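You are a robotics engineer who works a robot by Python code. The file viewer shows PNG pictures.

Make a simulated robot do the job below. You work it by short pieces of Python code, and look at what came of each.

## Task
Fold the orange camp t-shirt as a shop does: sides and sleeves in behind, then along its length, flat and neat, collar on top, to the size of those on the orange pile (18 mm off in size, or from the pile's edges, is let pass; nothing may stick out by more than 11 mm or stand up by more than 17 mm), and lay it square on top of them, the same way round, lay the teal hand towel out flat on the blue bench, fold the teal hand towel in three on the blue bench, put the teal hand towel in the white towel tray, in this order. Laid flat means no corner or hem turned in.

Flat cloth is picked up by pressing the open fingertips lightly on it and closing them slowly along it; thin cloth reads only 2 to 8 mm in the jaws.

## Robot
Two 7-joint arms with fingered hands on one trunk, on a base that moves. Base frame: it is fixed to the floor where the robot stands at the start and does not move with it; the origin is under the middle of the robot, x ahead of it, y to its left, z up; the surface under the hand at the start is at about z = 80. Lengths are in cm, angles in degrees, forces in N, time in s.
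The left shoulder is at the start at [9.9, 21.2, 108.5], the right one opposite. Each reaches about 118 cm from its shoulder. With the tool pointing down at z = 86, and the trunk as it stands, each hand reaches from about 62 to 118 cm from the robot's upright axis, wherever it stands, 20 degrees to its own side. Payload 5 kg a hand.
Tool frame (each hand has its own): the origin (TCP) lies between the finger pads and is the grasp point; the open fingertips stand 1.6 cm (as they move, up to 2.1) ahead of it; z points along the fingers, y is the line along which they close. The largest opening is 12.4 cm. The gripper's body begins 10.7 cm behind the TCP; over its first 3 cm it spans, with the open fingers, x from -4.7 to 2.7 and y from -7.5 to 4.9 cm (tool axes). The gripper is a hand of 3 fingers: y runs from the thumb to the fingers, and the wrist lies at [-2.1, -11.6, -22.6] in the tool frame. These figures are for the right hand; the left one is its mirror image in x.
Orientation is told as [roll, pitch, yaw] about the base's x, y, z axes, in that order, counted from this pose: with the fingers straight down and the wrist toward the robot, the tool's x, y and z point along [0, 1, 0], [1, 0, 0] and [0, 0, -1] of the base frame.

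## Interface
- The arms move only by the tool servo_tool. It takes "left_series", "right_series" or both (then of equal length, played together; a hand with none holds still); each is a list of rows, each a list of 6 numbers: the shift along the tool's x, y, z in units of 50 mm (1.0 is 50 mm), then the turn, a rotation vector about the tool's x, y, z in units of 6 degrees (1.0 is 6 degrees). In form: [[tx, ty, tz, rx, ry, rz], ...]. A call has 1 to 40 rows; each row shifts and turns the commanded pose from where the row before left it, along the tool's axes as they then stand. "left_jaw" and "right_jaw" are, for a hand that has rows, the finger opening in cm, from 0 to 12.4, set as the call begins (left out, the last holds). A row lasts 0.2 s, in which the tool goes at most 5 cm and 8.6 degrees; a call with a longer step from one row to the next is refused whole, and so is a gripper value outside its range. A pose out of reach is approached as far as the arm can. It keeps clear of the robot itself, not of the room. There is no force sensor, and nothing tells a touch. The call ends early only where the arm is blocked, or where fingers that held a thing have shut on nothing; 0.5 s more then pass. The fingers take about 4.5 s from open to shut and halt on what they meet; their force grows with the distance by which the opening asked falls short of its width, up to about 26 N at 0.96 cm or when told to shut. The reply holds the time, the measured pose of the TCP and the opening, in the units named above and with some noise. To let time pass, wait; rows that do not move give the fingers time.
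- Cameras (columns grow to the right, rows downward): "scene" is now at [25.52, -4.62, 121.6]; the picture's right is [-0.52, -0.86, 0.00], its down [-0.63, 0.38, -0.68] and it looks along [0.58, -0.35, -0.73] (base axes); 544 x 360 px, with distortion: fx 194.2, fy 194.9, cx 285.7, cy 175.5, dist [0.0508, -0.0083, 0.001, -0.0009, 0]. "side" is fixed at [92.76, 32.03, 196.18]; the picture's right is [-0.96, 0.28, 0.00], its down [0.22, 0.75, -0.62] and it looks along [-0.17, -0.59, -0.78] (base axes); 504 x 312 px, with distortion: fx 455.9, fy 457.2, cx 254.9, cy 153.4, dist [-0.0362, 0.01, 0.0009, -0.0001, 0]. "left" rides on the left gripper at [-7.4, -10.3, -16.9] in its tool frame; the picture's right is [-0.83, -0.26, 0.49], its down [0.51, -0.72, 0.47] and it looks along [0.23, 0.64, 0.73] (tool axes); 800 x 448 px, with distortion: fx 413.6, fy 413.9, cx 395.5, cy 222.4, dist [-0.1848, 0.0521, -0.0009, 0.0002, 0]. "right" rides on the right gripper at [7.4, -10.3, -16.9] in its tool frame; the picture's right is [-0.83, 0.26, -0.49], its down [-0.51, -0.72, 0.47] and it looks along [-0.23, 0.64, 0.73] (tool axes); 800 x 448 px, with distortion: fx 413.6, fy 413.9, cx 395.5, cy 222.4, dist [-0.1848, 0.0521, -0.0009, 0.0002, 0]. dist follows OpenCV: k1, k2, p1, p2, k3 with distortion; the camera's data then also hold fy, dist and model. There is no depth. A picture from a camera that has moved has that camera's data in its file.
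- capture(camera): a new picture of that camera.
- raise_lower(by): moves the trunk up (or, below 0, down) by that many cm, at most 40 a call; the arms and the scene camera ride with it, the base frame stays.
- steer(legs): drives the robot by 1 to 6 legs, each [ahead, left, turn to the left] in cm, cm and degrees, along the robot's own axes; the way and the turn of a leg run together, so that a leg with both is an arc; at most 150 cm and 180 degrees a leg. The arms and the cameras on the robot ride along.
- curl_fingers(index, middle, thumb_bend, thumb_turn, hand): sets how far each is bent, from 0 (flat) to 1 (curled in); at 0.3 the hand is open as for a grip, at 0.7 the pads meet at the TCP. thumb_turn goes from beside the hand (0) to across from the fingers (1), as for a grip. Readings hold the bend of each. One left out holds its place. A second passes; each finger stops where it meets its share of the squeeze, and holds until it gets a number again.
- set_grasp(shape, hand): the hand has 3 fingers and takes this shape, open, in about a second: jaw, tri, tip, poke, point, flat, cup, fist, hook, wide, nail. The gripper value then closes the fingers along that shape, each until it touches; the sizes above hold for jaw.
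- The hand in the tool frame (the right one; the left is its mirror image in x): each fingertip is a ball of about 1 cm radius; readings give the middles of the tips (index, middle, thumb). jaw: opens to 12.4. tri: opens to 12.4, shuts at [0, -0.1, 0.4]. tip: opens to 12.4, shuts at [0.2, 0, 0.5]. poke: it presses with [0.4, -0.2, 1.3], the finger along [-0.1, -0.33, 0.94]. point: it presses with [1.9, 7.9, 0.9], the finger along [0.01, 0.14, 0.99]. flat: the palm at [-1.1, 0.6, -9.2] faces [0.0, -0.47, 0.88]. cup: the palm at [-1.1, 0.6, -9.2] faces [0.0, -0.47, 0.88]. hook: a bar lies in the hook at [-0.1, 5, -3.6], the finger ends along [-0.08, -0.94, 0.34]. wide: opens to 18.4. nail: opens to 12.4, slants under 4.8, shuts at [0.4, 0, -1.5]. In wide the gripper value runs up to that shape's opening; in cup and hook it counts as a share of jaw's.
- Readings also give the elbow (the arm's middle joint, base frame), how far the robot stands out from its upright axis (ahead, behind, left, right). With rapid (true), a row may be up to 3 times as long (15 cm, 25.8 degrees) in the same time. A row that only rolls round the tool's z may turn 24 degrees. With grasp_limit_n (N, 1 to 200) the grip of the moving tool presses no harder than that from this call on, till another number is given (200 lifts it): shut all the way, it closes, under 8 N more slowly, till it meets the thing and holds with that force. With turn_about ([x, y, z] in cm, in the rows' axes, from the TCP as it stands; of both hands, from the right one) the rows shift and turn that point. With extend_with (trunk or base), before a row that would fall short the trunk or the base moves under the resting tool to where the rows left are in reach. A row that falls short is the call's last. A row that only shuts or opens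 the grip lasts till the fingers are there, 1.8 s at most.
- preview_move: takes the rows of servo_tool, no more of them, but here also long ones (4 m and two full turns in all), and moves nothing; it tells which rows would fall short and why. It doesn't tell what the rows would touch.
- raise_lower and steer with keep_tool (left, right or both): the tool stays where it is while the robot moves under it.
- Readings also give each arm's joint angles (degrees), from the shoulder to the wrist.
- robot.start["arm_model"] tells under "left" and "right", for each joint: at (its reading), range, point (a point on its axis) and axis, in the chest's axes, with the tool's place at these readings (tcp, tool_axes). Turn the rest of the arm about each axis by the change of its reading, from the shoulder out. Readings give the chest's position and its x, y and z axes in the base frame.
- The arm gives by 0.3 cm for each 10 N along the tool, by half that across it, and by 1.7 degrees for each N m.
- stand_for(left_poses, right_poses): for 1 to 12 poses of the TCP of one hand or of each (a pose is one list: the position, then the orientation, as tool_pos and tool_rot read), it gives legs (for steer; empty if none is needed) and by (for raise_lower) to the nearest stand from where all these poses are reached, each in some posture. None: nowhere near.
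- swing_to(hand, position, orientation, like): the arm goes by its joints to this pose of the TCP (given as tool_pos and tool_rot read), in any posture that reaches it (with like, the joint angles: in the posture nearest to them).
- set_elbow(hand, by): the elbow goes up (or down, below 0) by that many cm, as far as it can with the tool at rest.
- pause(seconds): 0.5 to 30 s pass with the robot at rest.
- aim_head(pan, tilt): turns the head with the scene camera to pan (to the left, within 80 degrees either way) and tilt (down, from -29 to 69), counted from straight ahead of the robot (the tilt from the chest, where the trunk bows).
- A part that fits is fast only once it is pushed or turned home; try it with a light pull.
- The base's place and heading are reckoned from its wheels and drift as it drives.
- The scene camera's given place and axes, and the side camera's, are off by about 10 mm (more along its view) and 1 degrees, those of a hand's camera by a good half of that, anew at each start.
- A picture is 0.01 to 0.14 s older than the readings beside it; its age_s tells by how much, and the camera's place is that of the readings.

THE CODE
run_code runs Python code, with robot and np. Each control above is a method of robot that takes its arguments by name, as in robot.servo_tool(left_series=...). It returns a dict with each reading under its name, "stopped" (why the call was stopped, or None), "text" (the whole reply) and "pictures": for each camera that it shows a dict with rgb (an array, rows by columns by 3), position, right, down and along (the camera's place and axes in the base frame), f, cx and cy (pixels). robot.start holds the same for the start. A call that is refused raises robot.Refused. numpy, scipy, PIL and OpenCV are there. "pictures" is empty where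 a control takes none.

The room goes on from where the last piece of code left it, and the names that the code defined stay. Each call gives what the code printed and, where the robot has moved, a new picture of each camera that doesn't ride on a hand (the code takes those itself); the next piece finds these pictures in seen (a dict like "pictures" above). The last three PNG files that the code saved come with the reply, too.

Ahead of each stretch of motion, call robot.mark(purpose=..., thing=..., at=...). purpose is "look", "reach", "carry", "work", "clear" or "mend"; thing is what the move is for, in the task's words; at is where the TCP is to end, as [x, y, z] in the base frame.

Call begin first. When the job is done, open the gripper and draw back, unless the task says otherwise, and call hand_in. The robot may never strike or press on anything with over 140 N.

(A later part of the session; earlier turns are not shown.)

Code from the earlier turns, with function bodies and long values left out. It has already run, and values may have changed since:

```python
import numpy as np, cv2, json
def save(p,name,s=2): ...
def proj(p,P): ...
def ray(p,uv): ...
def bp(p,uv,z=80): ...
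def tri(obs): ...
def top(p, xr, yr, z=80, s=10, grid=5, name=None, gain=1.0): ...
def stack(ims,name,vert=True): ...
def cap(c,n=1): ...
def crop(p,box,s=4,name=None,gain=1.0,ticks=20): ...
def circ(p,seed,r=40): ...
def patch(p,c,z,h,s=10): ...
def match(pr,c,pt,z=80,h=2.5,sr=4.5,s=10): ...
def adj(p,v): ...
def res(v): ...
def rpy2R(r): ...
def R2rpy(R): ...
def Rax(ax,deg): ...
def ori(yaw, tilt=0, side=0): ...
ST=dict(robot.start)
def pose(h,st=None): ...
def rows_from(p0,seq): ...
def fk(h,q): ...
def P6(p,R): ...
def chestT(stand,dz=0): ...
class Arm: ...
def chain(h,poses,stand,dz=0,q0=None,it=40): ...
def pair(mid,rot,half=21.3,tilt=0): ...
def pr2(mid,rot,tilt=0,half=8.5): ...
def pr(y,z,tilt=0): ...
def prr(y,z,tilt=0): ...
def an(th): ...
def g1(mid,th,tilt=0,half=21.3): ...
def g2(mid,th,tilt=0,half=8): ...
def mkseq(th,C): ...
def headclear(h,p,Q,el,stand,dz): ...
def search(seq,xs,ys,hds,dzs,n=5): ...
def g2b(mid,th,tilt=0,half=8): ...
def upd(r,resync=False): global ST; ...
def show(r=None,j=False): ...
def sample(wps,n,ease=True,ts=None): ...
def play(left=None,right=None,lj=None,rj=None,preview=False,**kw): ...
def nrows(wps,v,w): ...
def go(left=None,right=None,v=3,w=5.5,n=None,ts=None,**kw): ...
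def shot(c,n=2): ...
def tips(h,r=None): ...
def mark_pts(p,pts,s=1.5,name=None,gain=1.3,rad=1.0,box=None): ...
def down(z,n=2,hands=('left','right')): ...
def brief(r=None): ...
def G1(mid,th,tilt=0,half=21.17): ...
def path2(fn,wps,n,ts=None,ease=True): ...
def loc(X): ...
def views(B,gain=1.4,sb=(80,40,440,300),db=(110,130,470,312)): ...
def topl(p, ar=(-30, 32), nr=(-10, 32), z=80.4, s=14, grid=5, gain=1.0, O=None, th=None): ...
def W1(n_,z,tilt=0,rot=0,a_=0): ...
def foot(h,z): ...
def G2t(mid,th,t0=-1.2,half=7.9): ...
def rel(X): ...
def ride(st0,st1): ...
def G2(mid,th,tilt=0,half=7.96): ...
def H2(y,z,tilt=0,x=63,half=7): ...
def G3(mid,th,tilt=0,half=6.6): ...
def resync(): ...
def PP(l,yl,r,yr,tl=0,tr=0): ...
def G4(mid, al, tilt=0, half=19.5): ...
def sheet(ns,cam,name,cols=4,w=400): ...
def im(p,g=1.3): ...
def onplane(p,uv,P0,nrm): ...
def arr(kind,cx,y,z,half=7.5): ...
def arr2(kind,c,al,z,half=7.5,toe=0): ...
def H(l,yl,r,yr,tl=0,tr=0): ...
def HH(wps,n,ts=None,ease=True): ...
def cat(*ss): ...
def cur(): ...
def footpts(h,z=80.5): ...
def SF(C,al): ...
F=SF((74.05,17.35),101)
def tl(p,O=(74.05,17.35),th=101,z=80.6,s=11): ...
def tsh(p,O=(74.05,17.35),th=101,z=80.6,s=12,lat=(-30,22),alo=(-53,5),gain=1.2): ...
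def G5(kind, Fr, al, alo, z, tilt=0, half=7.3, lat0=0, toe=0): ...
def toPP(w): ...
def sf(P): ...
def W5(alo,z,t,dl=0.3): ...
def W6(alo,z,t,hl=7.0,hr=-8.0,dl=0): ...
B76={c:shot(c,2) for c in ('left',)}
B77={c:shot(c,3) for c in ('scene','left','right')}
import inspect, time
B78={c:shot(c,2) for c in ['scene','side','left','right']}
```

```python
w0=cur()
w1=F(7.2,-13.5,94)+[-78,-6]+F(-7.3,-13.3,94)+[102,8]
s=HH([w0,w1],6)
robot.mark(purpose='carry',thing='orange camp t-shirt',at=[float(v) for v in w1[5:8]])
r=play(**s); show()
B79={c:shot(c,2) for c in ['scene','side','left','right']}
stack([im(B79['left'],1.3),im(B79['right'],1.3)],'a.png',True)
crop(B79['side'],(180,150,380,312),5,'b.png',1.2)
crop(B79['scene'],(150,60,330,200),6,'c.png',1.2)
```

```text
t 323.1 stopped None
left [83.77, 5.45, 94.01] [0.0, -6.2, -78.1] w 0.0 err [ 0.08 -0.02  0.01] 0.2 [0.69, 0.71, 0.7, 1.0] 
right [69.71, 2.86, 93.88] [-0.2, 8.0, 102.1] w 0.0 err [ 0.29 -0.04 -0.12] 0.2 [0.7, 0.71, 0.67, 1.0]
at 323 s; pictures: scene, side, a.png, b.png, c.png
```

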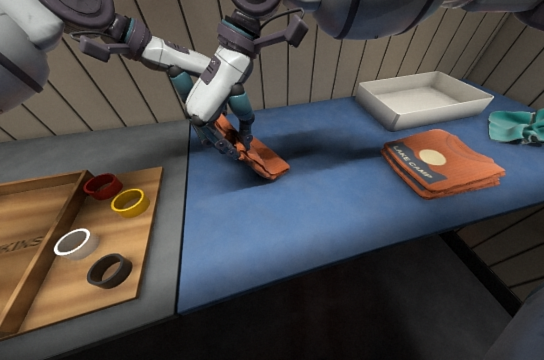

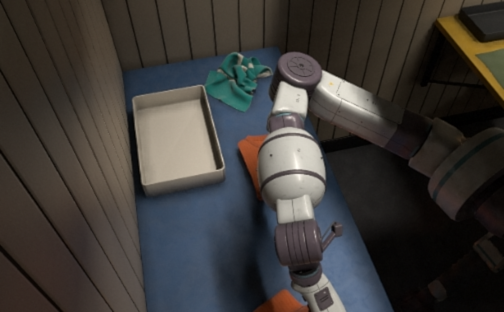

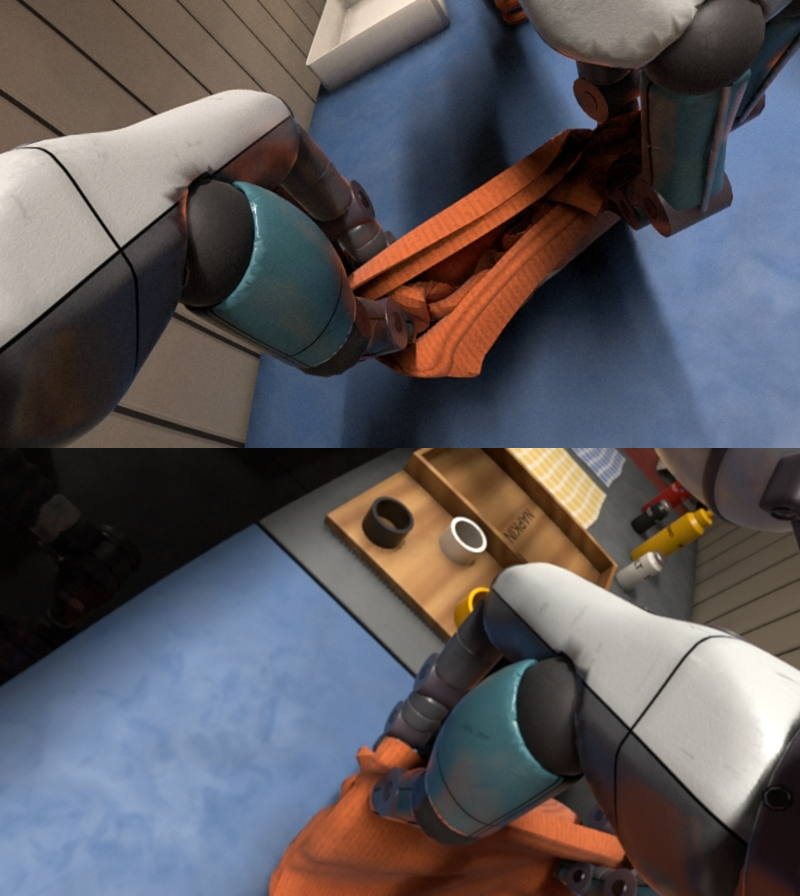

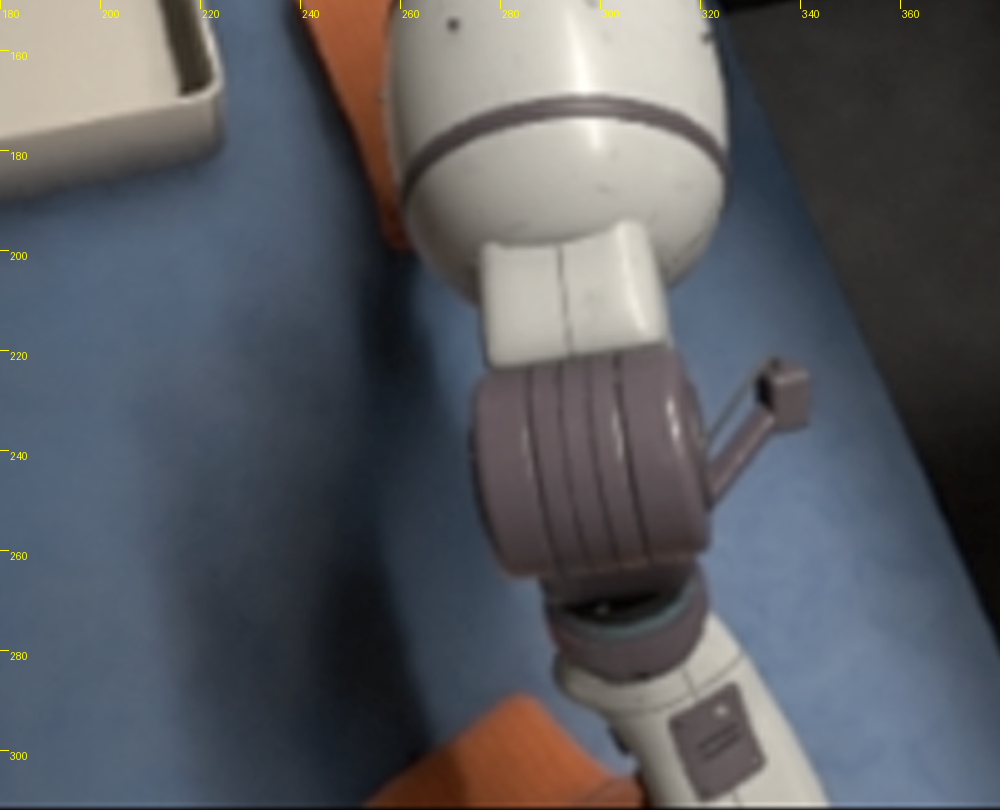

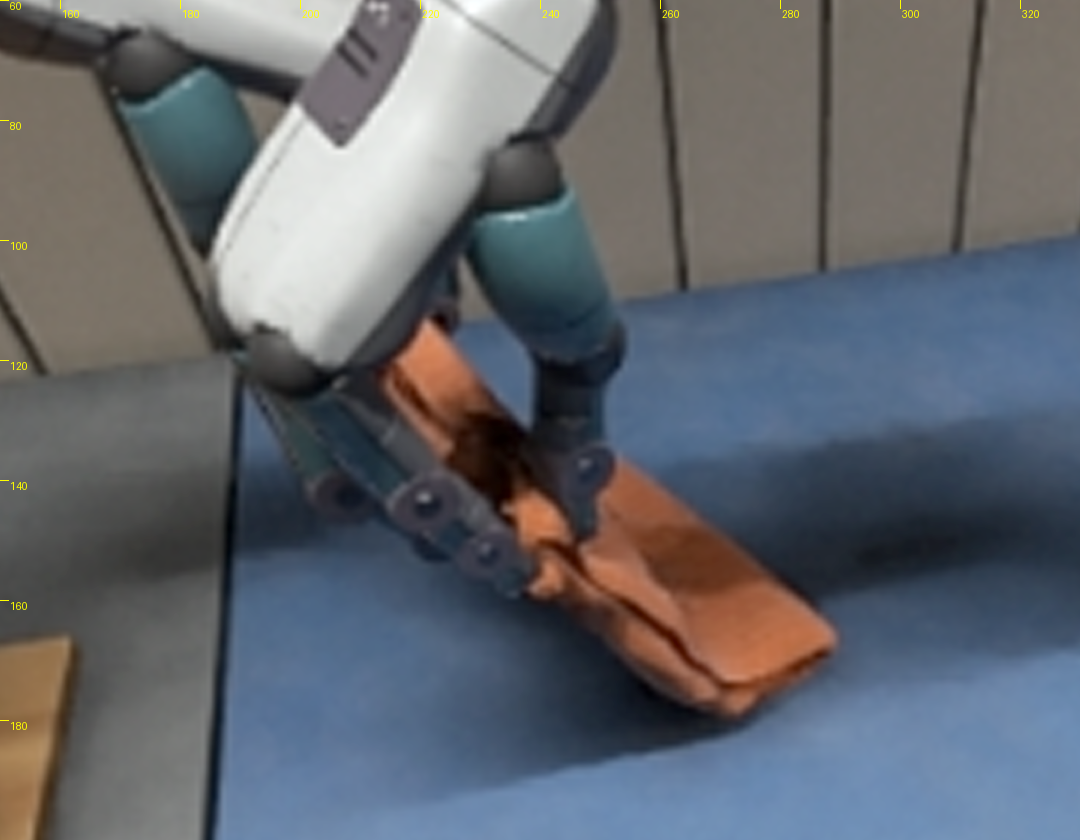

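```python
def GP(y,z,tilt,xl=70.0,xr=55.4,dyl=0,dzl=0,toe=0):
    # tilt>0: wrists lean toward -y
    return [xl,y+dyl,z+dzl,-90-toe,tilt, xr,y,z,90+toe,-tilt]
seq=[toPP(w) for w in [GP(-32,108,0),GP(-38,105,0),GP(-50,101,10),GP(-58,87.5,20),GP(-66,90,20)]]
search(seq,[-3,3,9],[-32,-25,-18,-12],[-20,-10,0],[0],n=10)
print(ST['text'][:1500])
```

```text
(0.0, -14, 3, -32, 0, 0, [[32, 34, 33, 25, 15], [14, 19, 18, 21, 20]], [41, 34])
(0.0, -13, 9, -25, -10, 0, [[30, 31, 34, 31, 21], [13, 15, 17, 17, 16]], [43, 30])
(0.0, -12, 9, -18, -10, 0, [[34, 36, 34, 22, 12], [17, 17, 21, 16, 15]], [40, 32])
(0.0, -11, -3, -32, 0, 0, [[30, 33, 32, 22, 12], [11, 18, 26, 17, 15]], [40, 40])
(0.0, -11, 9, -12, -20, 0, [[32, 35, 34, 28, 17], [15, 21, 19, 12, 11]], [42, 34])
(0.0, -10, 3, -25, -10, 0, [[34, 35, 33, 30, 20], [10, 17, 23, 15, 13]], [43, 35])
(0.0, -10, 3, -12, -20, 0, [[35, 37, 33, 27, 15], [10, 16, 19, 12, 11]], [41, 39])
(0.0, -10, 9, -32, 0, 0, [[34, 34, 34, 26, 17], [14, 11, 10, 14, 21]], [41, 28])
(0.0, -9, 3, -18, -10, 0, [[35, 36, 34, 21, 9], [17, 24, 21, 13, 12]], [39, 37])
(0.0, -9, 9, -18, -20, 0, [[28, 30, 33, 34, 25], [9, 16, 20, 13, 12]], [44, 32])
t: 323.1
left_tool_pos: [83.77, 5.45, 94.01]
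left_tool_rot: [0.0, -6.2, -78.1]
left_grip_width: 0.0
left_shape: jaw
left_bend: [0.69, 0.71, 0.7, 1.0]
left_fingertips: [[-0.81, 0.94, 0.53], [1.58, 0.81, 0.27], [0.11, -1.22, 0.4]]
left_joint angles: [123.5, 26.4, -77.8, 92.9, 106.9, -61.9, -27.7]
left_elbow: [54.19, 52.2, 106.79]
right_tool_pos: [69.71, 2.86, 93.88]
right_tool_rot: [-0.2, 8.0, 102.1]
right_grip_width: 0.0
right_shape: jaw
right_bend: [0.7, 0.71, 0.67, 1.0]
right_fingertips: [[0.6, 0.51, 0.43], [-1.51, 0.67, 0.49], [-0.1, -1.82, 0.44]]
right_joint angles: [-32.2, 124.3, 77.2, 121.1, 116.3, -62.3, -29.2]
right_elbow: [59.82, -46.99, 118.4]
left joints allow a turn about the tool's z of: [140.0, -70.0]
right joints allow a turn about the tool's z of: [140.0, -90.0]
trunk travel left (down, up): [-27.1, 29.2]
robot x, y, heading: [9.8, 2.02, 12.6]
stands out: [81.0, 30.0, 48.0, 67.0]
chest position: [17.95, 3.8, 109.43]
chest axes: [[0.7859, 0.1768, -0.5925], [-0.2194, 0.9756, 0.0001], [0.5781, 0.1299, 0.8055]]
head pan, tilt: [-31.0, 47.2]
at 323 s; pictures: none, as the robot has not moved
```

```python
for st in [(3,-32,0),(9,-25,-10),(9,-18,-10),(9,-12,-20),(6,-24,-5)]:
    print(st)
    for i,h in enumerate(('left','right')):
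        for o in chain(h,[s[i] for s in seq],st): print('  ',h,o)
```

```text
(3, -32, 0)
   left (array([125.,  35., -61., 101., 108., -84., -20.]), np.float64(0.0), 31, array([ 54.,  14., 109.]))
   left (array([123.,  29., -62., 101., 103., -81., -17.]), np.float64(0.0), 34, array([ 56.,  10., 108.]))
   left (array([128.,  14., -72.,  92.,  98., -82., -11.]), np.float64(0.0), 33, array([ 60.,  -2., 111.]))
   left (array([124.,   2., -82.,  82.,  90., -81., -10.]), np.float64(0.0), 25, array([ 61., -12., 107.]))
   left (array([126.,  -8., -82.,  71.,  91., -81., -12.]), np.float64(0.0), 15, array([ 60., -21., 109.]))
   right (array([-23., 133.,  85., 123., 127., -58., -17.]), np.float64(0.0), 14, array([ 43., -85., 126.]))
   right (array([-22., 125.,  80., 125., 128., -58., -24.]), np.float64(0.0), 19, array([ 39., -90., 124.]))
   right (array([-21., 107.,  70., 126., 137., -59., -46.]), np.float64(0.0), 18, array([ 28., -98., 117.]))
   right (array([-20.,  96.,  49., 122., 144., -55., -75.]), np.float64(0.0), 20, array([  21., -100.,  111.]))
   right (array([ -4.,  90.,  39., 116., 144., -68., -76.]), np.float64(0.0), 20, array([  16., -101.,  108.]))
(9, -25, -10)
   left (array([125.,  43., -59., 114., 106., -81.,  -6.]), np.float64(0.0), 30, array([ 64.,  18., 109.]))
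   left (array([123.,  37., -61., 113., 100., -79.,  -2.]), np.float64(0.0), 31, array([ 67.,  13., 108.]))
   left (array([128.,  20., -72., 101.,  94., -81.,   2.]), np.float64(0.0), 34, array([ 70.,  -1., 111.]))
   left (array([124.,   8., -82.,  90.,  87., -80.,   2.]), np.float64(0.0), 31, array([ 70., -11., 107.]))
   left (array([126.,  -2., -82.,  78.,  88., -81.,  -0.]), np.float64(0.0), 21, array([ 69., -19., 109.]))
   right (array([-24., 134.,  88., 127., 132., -59., -22.]), np.float64(0.0), 13, array([ 40., -84., 126.]))
   right (array([-24., 126.,  83., 129., 132., -60., -30.]), np.float64(0.0), 15, array([ 36., -88., 124.]))
   right (array([-23., 109.,  73., 127., 141., -62., -53.]), np.float64(0.0), 17, array([ 24., -94., 117.]))
   right (array([-26., 100.,  55., 121., 147., -60., -81.]), np.float64(0.0), 17, array([ 18., -95., 112.]))
   right (array([-19.,  96.,  51., 114., 149., -72., -84.]), np.float64(0.0), 15, array([ 15., -95., 111.]))
(9, -18, -10)
   left (array([126.,  35., -61., 110., 102., -80.,  -2.]), np.float64(0.0), 34, array([ 67.,  19., 110.]))
   left (array([124.,  28., -63., 108.,  96., -78.,   0.]), np.float64(0.0), 36, array([ 69.,  14., 109.]))
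   left (array([129.,  12., -73.,  93.,  93., -81.,   2.]), np.float64(0.0), 34, array([ 70.,  -0., 112.]))
   left (array([124.,  -1., -82.,  80.,  87., -80.,   0.]), np.float64(0.0), 22, array([ 69., -11., 107.]))
   left (array([127., -11., -82.,  65.,  88., -81.,  -4.]), np.float64(0.0), 12, array([ 66., -19., 109.]))
   right (array([-22., 126.,  85., 127., 135., -63., -30.]), np.float64(0.0), 17, array([ 35., -81., 124.]))
   right (array([-21., 119.,  79., 127., 136., -65., -38.]), np.float64(0.0), 17, array([ 30., -84., 122.]))
   right (array([-19., 104.,  68., 122., 143., -70., -60.]), np.float64(0.0), 21, array([ 20., -88., 116.]))
   right (array([-21.,  97.,  50., 114., 148., -69., -86.]), np.float64(0.0), 16, array([ 15., -88., 111.]))
   right (array([-15.,  95.,  47., 106., 149., -80., -89.]), np.float64(0.0), 15, array([ 14., -88., 111.]))
(9, -12, -20)
   left (array([126.,  41., -61., 112.,  99., -80.,   4.]), np.float64(0.0), 32, array([ 71.,  19., 110.]))
   left (array([124.,  34., -63., 109.,  94., -78.,   6.]), np.float64(0.0), 35, array([ 73.,  14., 109.]))
   left (array([128.,  18., -72.,  93.,  90., -81.,   6.]), np.float64(0.0), 34, array([ 73.,  -0., 111.]))
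   left (array([124.,   5., -82.,  79.,  85., -81.,   3.]), np.float64(0.0), 28, array([ 71., -11., 107.]))
   left (array([126.,  -6., -81.,  63.,  86., -81.,  -2.]), np.float64(0.0), 17, array([ 67., -19., 109.]))
   right (array([-27., 132.,  88., 120., 138., -67., -40.]), np.float64(0.0), 15, array([ 29., -77., 124.]))
   right (array([-26., 126.,  83., 120., 138., -69., -48.]), np.float64(0.0), 21, array([ 25., -79., 122.]))
   right (array([-29., 114.,  76., 113., 146., -74., -68.]), np.float64(0.0), 18, array([ 17., -82., 117.]))
   right (array([-38., 110.,  65., 104., 152., -74., -92.]), np.float64(0.0), 12, array([ 14., -83., 113.]))
   right (array([-36., 110.,  66.,  94., 153., -84., -95.]), np.float64(0.0), 11, array([ 14., -83., 113.]))
(6, -24, -5)
   left (array([125.,  34., -61., 106., 105., -81., -10.]), np.float64(0.0), 34, array([ 61.,  17., 110.]))
   left (array([124.,  28., -63., 105., 100., -79.,  -7.]), np.float64(0.0), 36, array([ 63.,  12., 108.]))
   left (array([128.,  12., -72.,  92.,  95., -81.,  -4.]), np.float64(0.0), 34, array([ 66.,  -1., 111.]))
   left (array([124.,  -0., -82.,  80.,  88., -80.,  -5.]), np.float64(0.0), 23, array([ 65., -11., 107.]))
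   left (array([127., -11., -82.,  67.,  89., -81.,  -8.]), np.float64(0.0), 12, array([ 63., -20., 109.]))
   right (array([-22., 128.,  85., 125., 132., -61., -24.]), np.float64(0.0), 19, array([ 39., -83., 125.]))
   right (array([-21., 121.,  80., 127., 132., -62., -32.]), np.float64(0.0), 17, array([ 34., -87., 123.]))
   right (array([-19., 104.,  68., 124., 140., -65., -54.]), np.float64(0.0), 20, array([ 23., -92., 116.]))
   right (array([-19.,  95.,  48., 118., 146., -63., -81.]), np.float64(0.0), 18, array([ 17., -93., 111.]))
   right (array([ -7.,  91.,  41., 111., 146., -75., -83.]), np.float64(0.0), 18, array([ 14., -94., 109.]))
at 323 s; pictures: none, as the robot has not moved
```

```python
def rel2w(st,x,y):
    c,s_=np.cos(np.radians(st[2])),np.sin(np.radians(st[2])); return [st[0]+c*x-s_*y, st[1]+s_*x+c*y]
def w2rel(st,x,y):
    c,s_=np.cos(np.radians(st[2])),np.sin(np.radians(st[2])); dx,dy=x-st[0],y-st[1]; return [c*dx+s_*dy,-s_*dx+c*dy]
S0=(9.8,2.02,12.6); S1=(9,-19,-10)
l=rel2w(S0,*w2rel(S1,71.6,-33)); rr=rel2w(S0,*w2rel(S1,57.0,-33))
w0=cur()
w2=l+[108,-90+22.6,0]+rr+[108,90+22.6,0]
w1=list(np.array(w0)+(np.array(w2)-w0)*np.array([.2,.05,.6,.3,.5]*2))
print(np.round(w1,1),np.round(w2,1))
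s=HH([w0,w1,w2],13)
r=play(**s,preview=True)
if r['text'].startswith('every row'):
    robot.mark(purpose='carry',thing='orange camp t-shirt',at=[float(v) for v in w2[5:8]])
    r=play(**s); show(j=True)
    B80={c:shot(c,2) for c in ['scene','side','left','right']}
    stack([im(B80['left'],1.3),im(B80['right'],1.3)],'a.png',True)
    crop(B80['scene'],(60,0,330,240),4,'c.png',1.2)
```

```text
[ 81.5   5.9 102.4 -74.8  -3.   67.4   3.1 102.4 105.2   4. ] [ 73.   13.2 108.  -67.4   0.   59.5   7.5 108.  112.6   0. ]
every row is in reach
left fingertips at the last pose, as now bent (base frame): [[72.7, 12.1, 107.5], [74.8, 13.1, 107.6], [72.7, 14.4, 107.5]]
right fingertips at the last pose, as now bent (base frame): [[59.0, 7.7, 107.3], [61.1, 8.7, 107.3], [60.6, 5.9, 107.4]]
t 326.5 stopped None
left [73.01, 13.24, 108.0] [-0.3, -0.1, -67.6] w 0.0 err [ 0.04  0.09 -0.  ] 0.4 [0.7, 0.71, 0.7, 1.0] ([137.4, 38.3, -75.9, 107.9, 110.2, -70.1, -7.3], [46.92, 59.59, 116.8])
right [59.78, 7.56, 107.83] [0.2, 0.2, 112.5] w 0.0 err [ 0.29  0.02 -0.17] 0.3 [0.7, 0.71, 0.67, 1.0] ([-25.6, 127.2, 88.3, 124.0, 133.5, -65.0, -29.9], [59.47, -45.41, 123.12])
at 328 s; pictures: scene, side, a.png, c.png
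```

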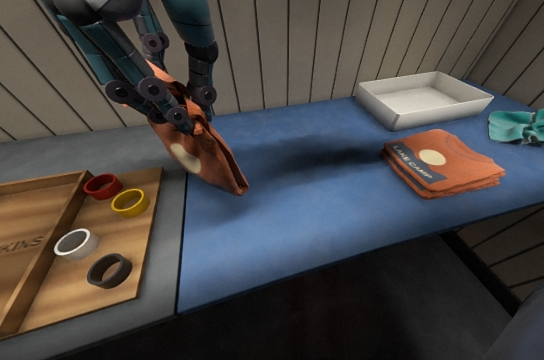

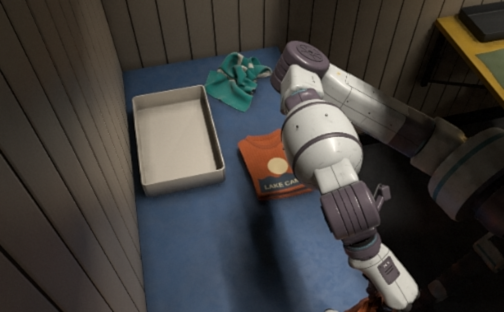

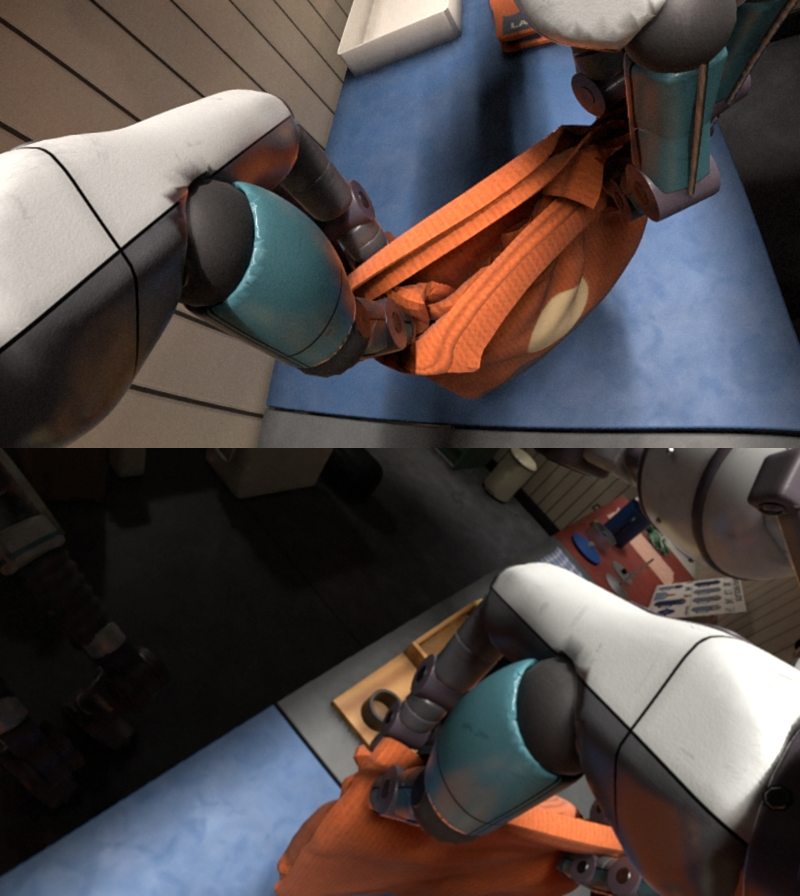

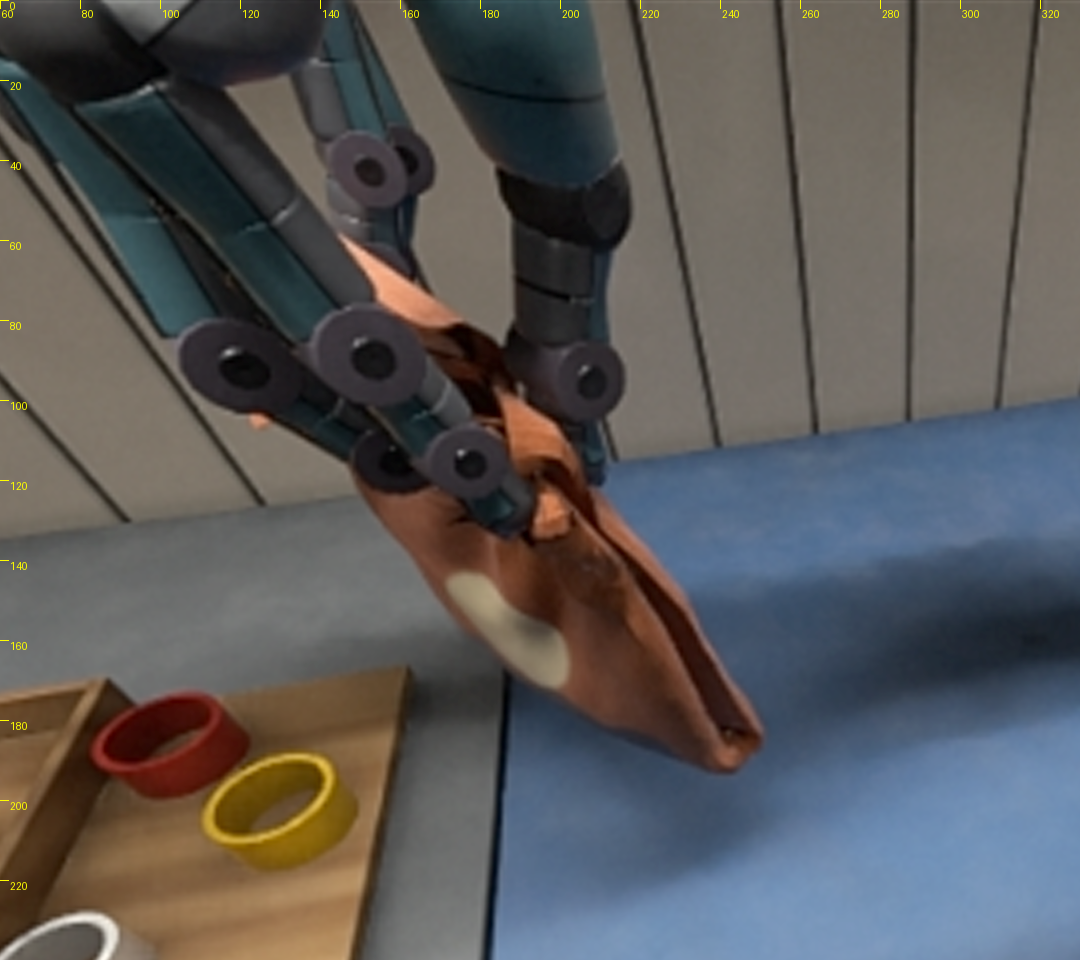

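```python
def leg_to(S1):
    S0=ST['robot x, y, heading']; d=np.array(w2rel(S0,S1[0],S1[1])); t=S1[2]-S0[2]; h=np.radians(-t/2)
    k=1 if abs(t)<1e-3 else abs(h)/np.sin(abs(h))
    return [float(k*(np.cos(h)*d[0]-np.sin(h)*d[1])),float(k*(np.sin(h)*d[0]+np.cos(h)*d[1])),float(t)]
lg=leg_to(S1); print(lg)
robot.mark(purpose='carry',thing='orange camp t-shirt',at=[57.0,-33.0,108.0])
r=robot.steer(legs=[lg]); upd(r); resync(); show(j=True); print(ST['robot x, y, heading'], np.round(cur(),1))
B81={c:shot(c,3) for c in ['scene','side','left','right']}
stack([im(B81['left'],1.3),im(B81['right'],1.3)],'a.png',True)
crop(B81['side'],(180,90,380,260),5,'b.png',1.2)
crop(B81['scene'],(60,0,330,240),4,'c.png',1.2)
```

```text
[-1.2852243326463693, -21.143237552333005, -22.6]
t 331.2 stopped None
left [71.57, -32.93, 107.93] [0.0, -0.2, -90.3] w 0.0 err [ 0.08 -0.05  0.08] 0.0 [0.7, 0.71, 0.7, 1.0] ([137.4, 38.3, -75.9, 108.0, 109.9, -70.0, -7.2], [65.4, 20.11, 116.7])
right [57.18, -33.04, 107.79] [-0.1, -0.1, 89.7] w 0.0 err [ 0.16 -0.02 -0.1 ] 0.0 [0.7, 0.7, 0.68, 1.0] ([-25.7, 127.0, 88.4, 124.1, 133.4, -64.7, -30.2], [36.2, -81.79, 123.0])
[8.94, -18.64, -10.3] [ 7.150e+01 -3.290e+01  1.078e+02 -9.030e+01 -2.000e-01  5.700e+01
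 -3.300e+01  1.079e+02  8.970e+01 -1.000e-01]
at 332 s; pictures: scene, side, a.png, b.png, c.png
```

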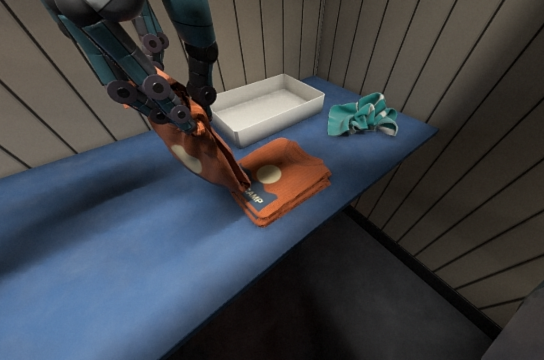

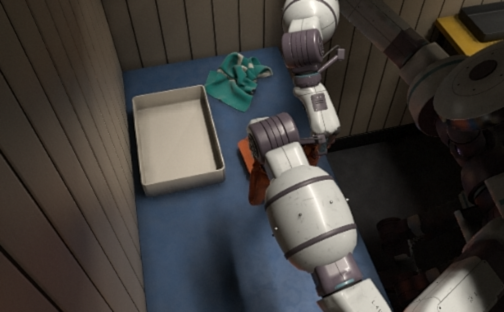

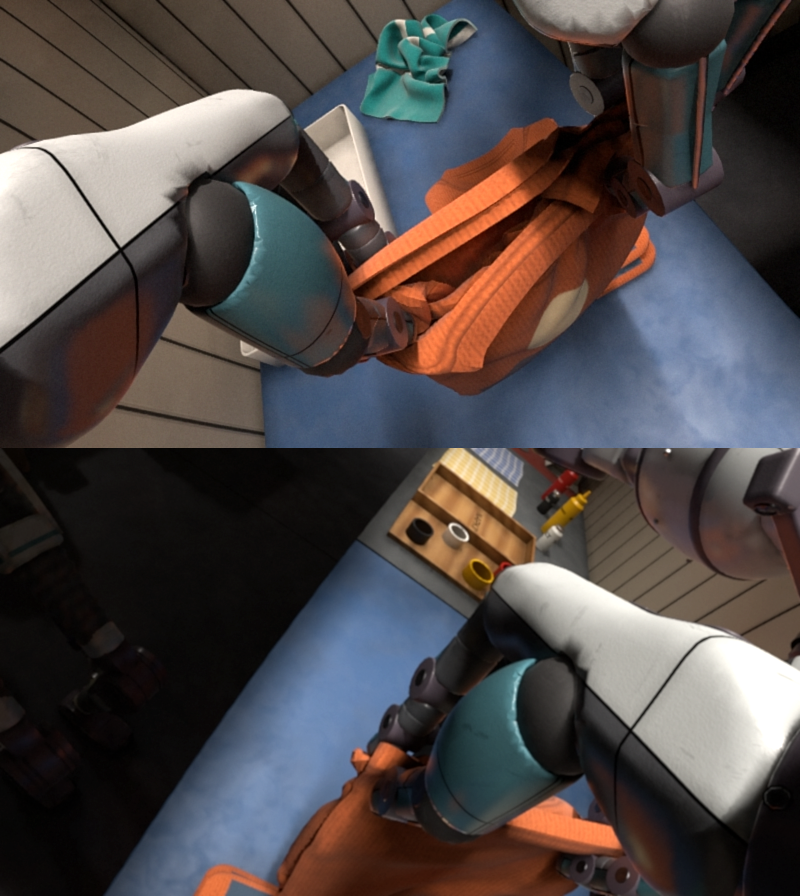

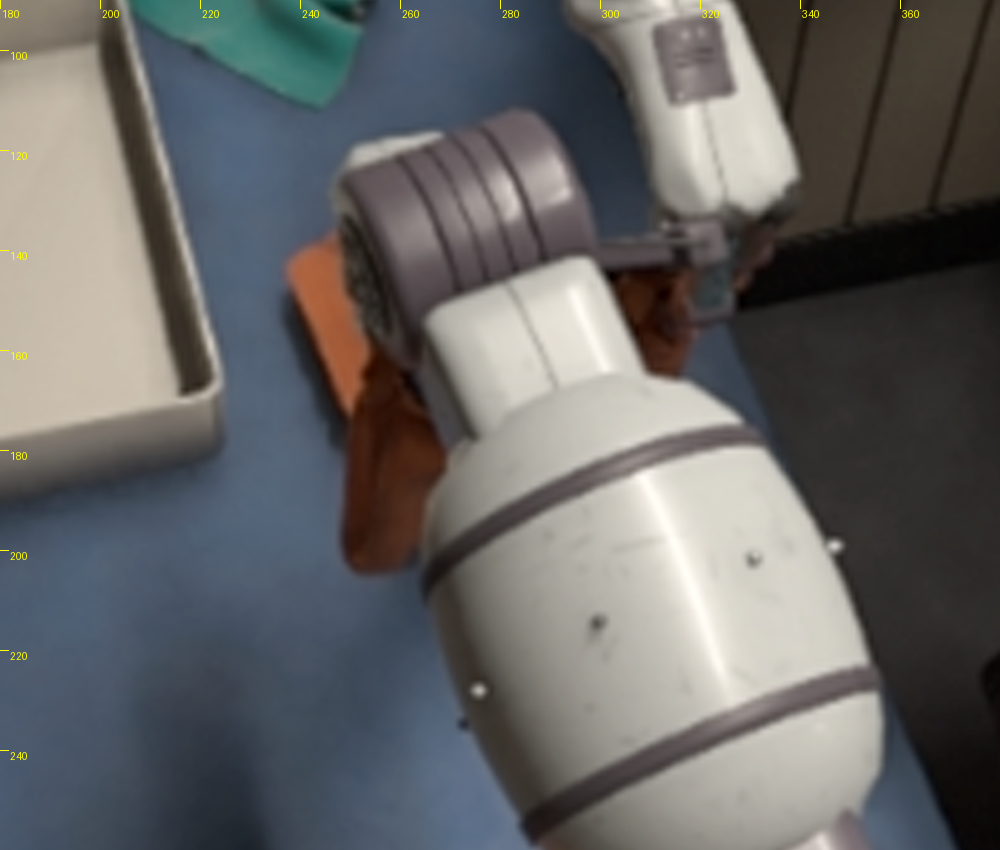

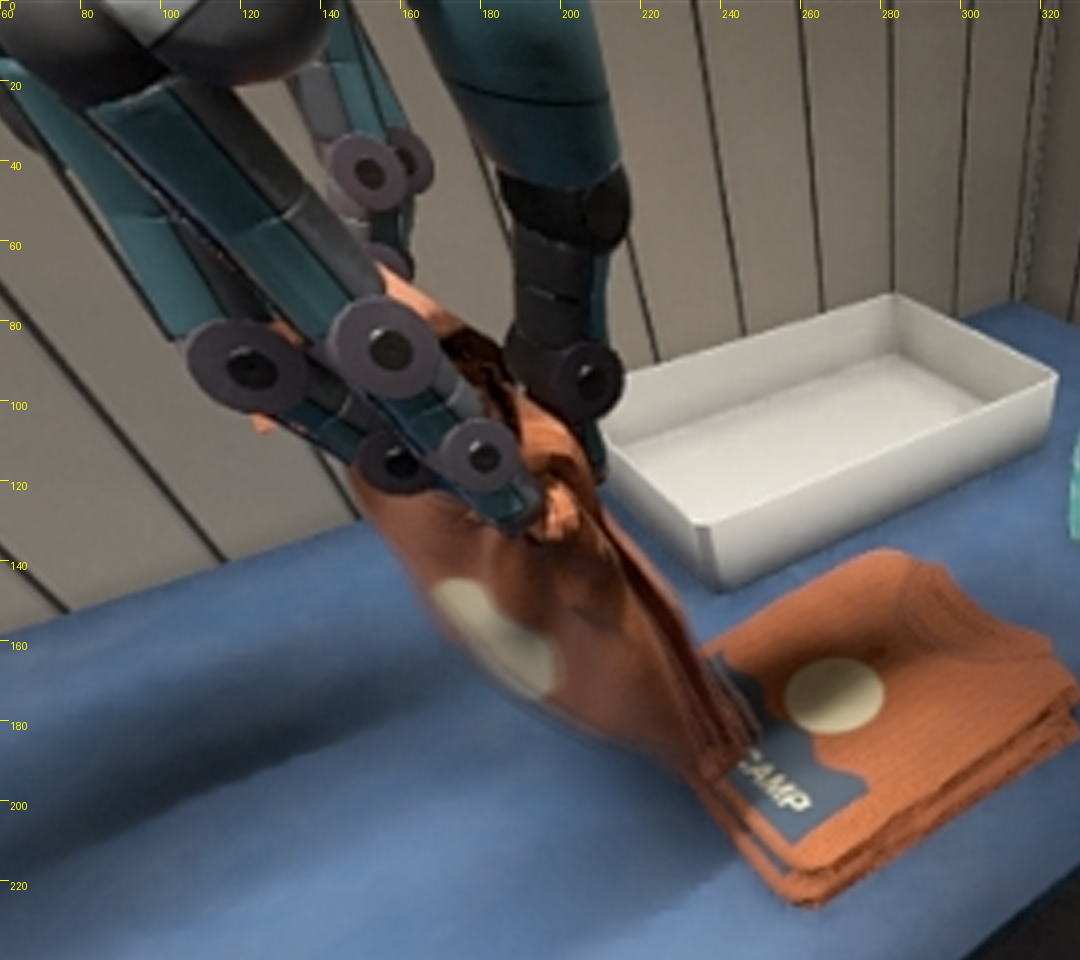

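```python
B82={c:shot(c,4) for c in ['scene','side','left','right']}
a1=top(B80['scene'],(47,80),(-68,-30),83.7,14,gain=1.2)
a2=top(B82['scene'],(47,80),(-68,-30),83.7,14,gain=1.2)
a3=top(B80['side'],(47,80),(-68,-30),83.7,14,gain=1.2)
a4=top(B82['left'],(47,80),(-68,-30),83.7,14,gain=1.2)
stack([a1,a2],'a.png',False); stack([a3,a4],'b.png',False)
crop(B82['scene'],(140,120,300,240),7,'c.png',1.4)
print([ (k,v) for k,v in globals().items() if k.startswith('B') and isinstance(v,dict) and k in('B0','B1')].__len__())
```

```text
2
at 332 s; pictures: a.png, b.png, c.png
```

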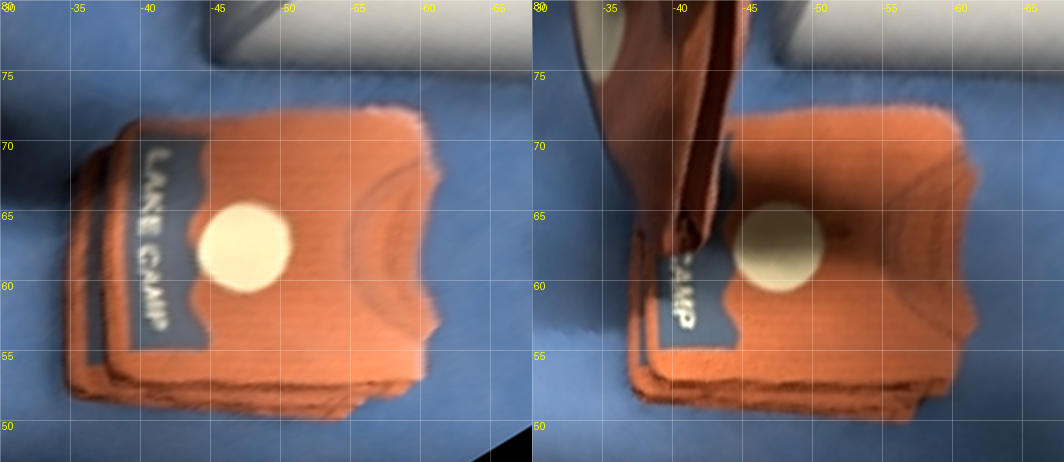

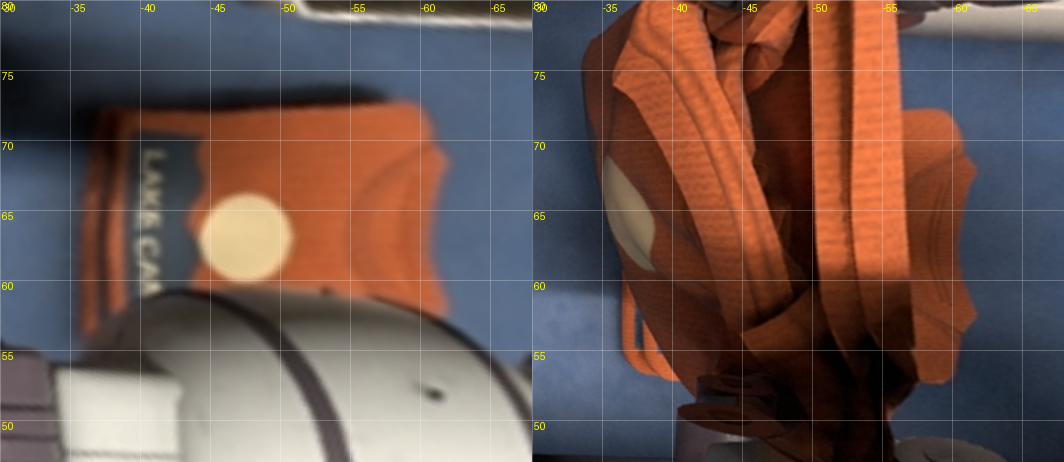

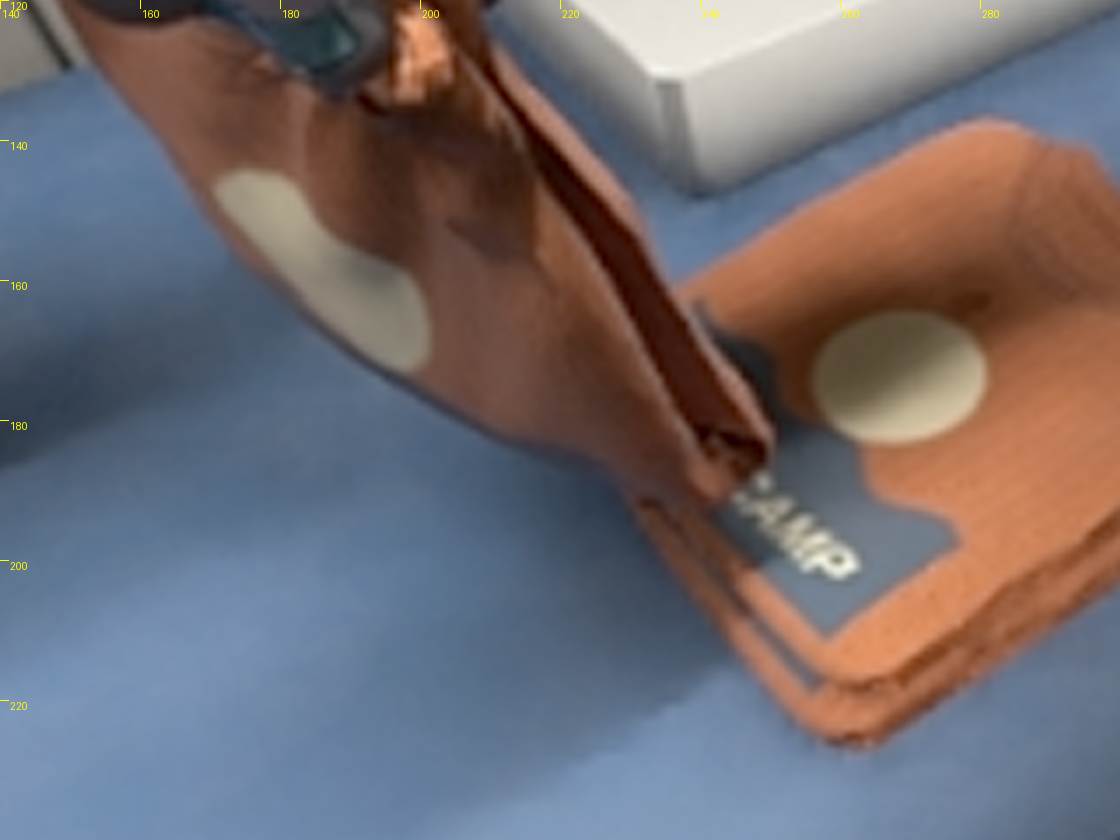

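```python
for z in [85,86,87,88,89]:
    print(z,'scene near',bp(B82['scene'],(245,188),z).round(1),'side far',bp(B82['side'],(250,203),z).round(1))
pts=[(55,-33,87),(74,-33,87),(55,-33,97),(74,-33,97),(55,-33,107),(74,-33,107),(64.5,-33,87)]
stack([mark_pts(B82['left'],pts,1.3,gain=1.6,rad=.3),mark_pts(B82['right'],pts,1.3,gain=1.6,rad=.3)],'a.png')
mark_pts(B82['side'],pts,6,'b.png',gain=1.6,rad=.3,box=(220,120,360,230))
mark_pts(B82['scene'],pts,5,'c.png',gain=1.4,rad=.3,box=(100,60,300,240))
```

```text
85 scene near [[ 61.3 -40.1  85. ]] side far [[ 75.1 -36.   85. ]]
86 scene near [[ 60.6 -39.8  86. ]] side far [[ 75.3 -35.4  86. ]]
87 scene near [[ 59.8 -39.4  87. ]] side far [[ 75.4 -34.8  87. ]]
88 scene near [[ 59.  -39.1  88. ]] side far [[ 75.6 -34.2  88. ]]
89 scene near [[ 58.2 -38.8  89. ]] side far [[ 75.8 -33.6  89. ]]
at 332 s; pictures: a.png, b.png, c.png
```

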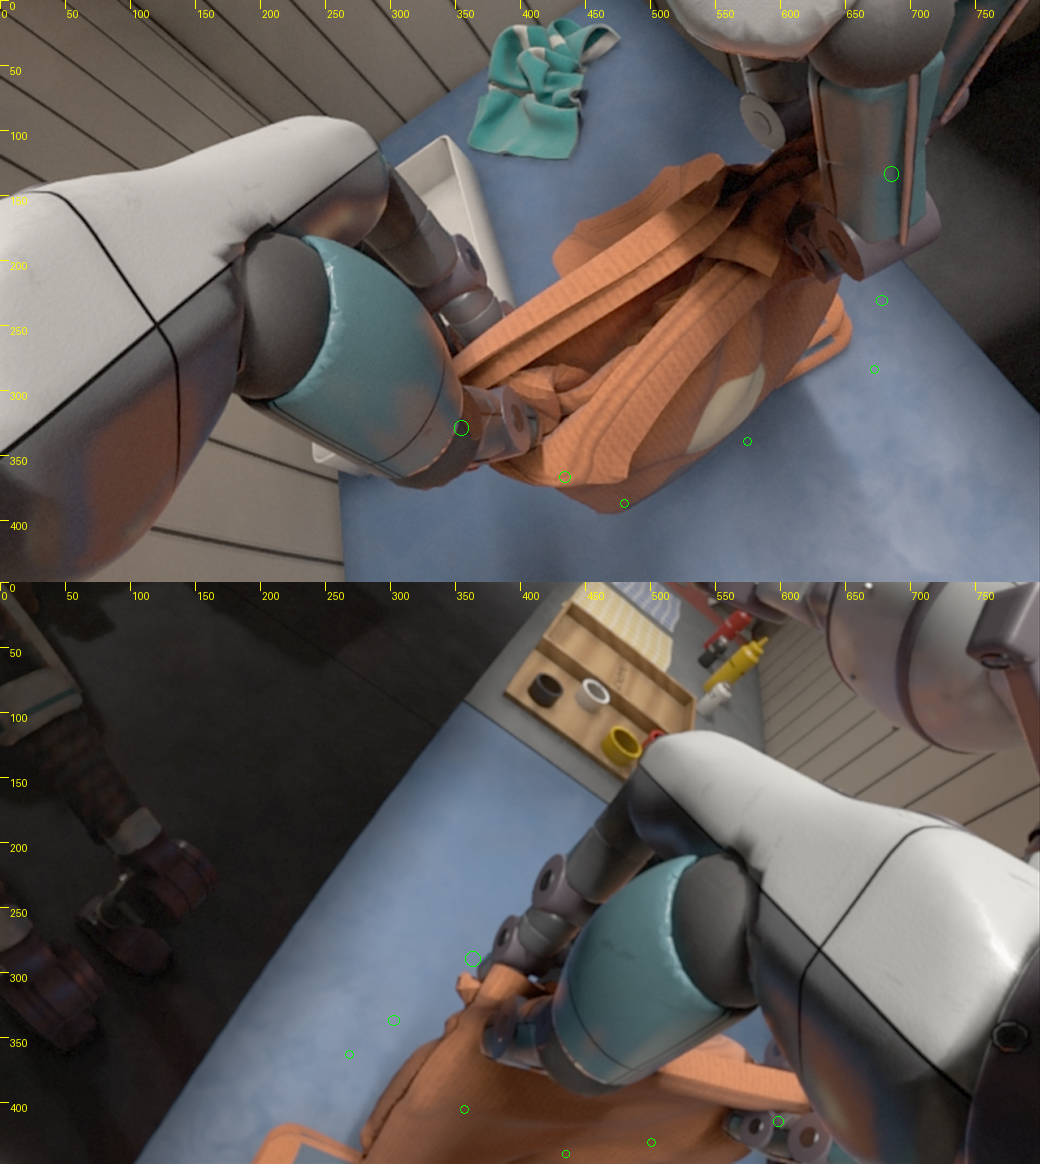

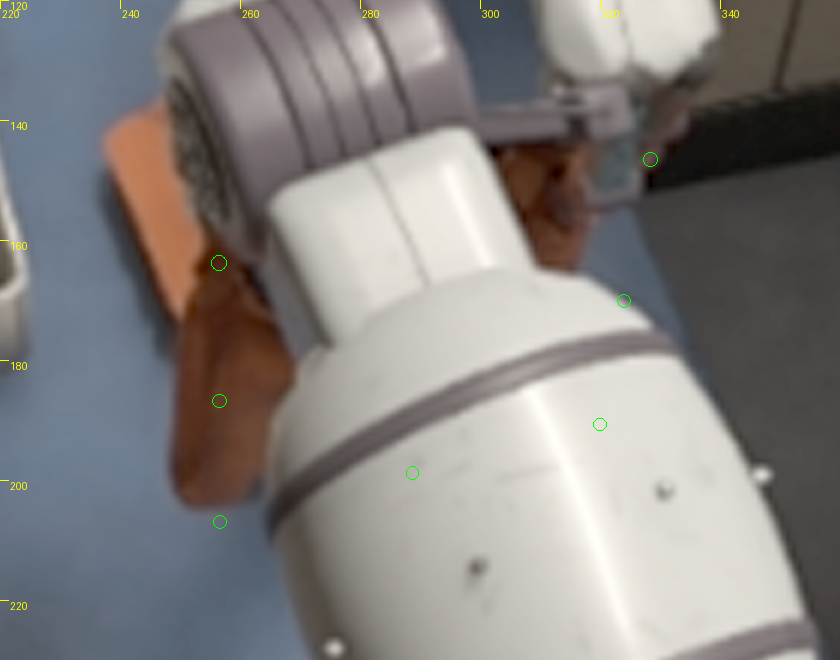

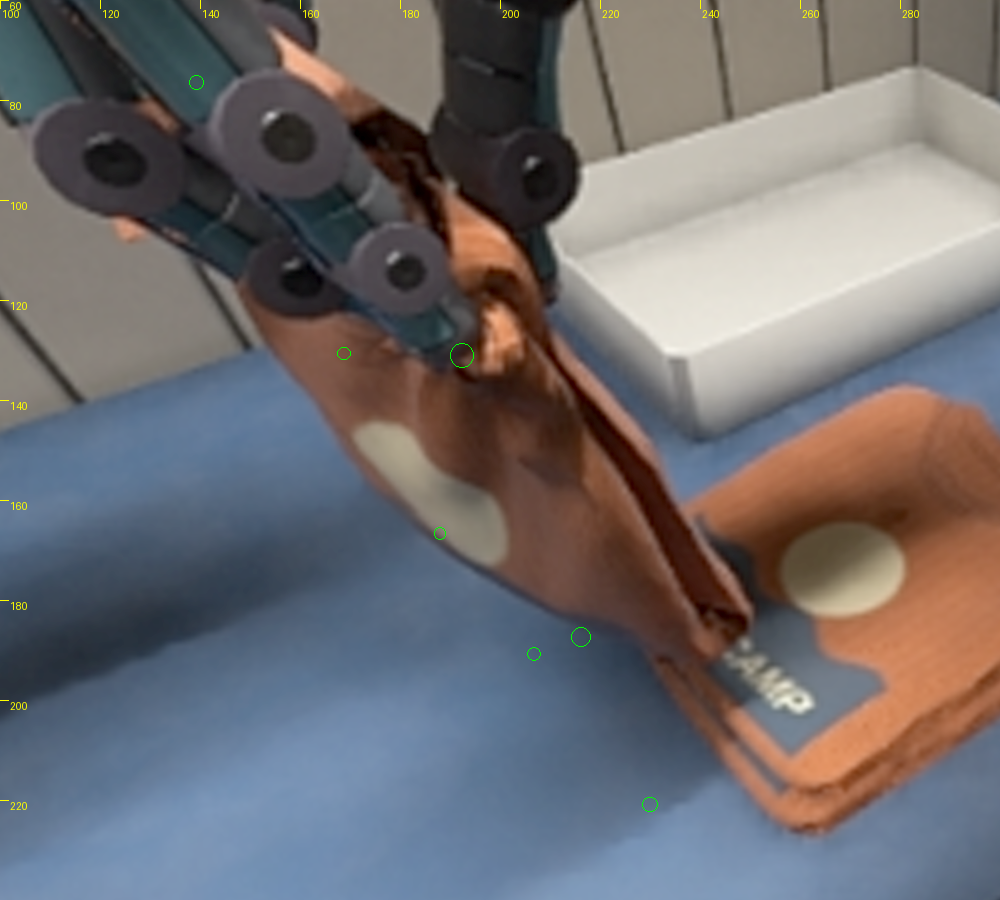

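```python
crop(B82['right'],(180,260,660,448),2.3,'a.png',1.6,ticks=20)
crop(B82['left'],(330,90,680,410),3,'b.png',1.5,ticks=20)
print(tri([(B82['scene'],(245,188)),(B82['right'],(281,430))]))
print(tri([(B82['scene'],(249,183)),(B82['right'],(281,430))]))
print(tri([(B82['side'],(250,203)),(B82['left'],(463,394))]))
print('circle',tri([(B82['scene'],(185,158)),(B82['left'],(560,316))]))
print('tip',tri([(B82['scene'],(125,106)),(B82['left'],(480,368))]))
print(tips('left').round(1),tips('right').round(1))
```

```text
(array([ 57.6857182 , -38.42335724,  89.862819  ]), [0.12, 0.12])
(array([ 57.06640374, -38.90698743,  91.65174479]), [0.4, 0.4])
(array([ 75.51974267, -33.04838302,  89.03011595]), [0.52, 0.52])
circle (array([ 64.55435952, -32.15364566,  96.80214306]), [0.03, 0.03])
tip (array([ 68.92160024, -28.85310371, 105.48207062]), [0.16, 0.16])
[[ 70.8 -33.9 107.4]
 [ 73.1 -33.7 107.7]
 [ 71.7 -31.7 107.5]] [[ 56.2 -32.6 107.3]
 [ 58.7 -32.5 107.1]
 [ 57.3 -34.8 107.3]]
at 332 s; pictures: a.png, b.png
```

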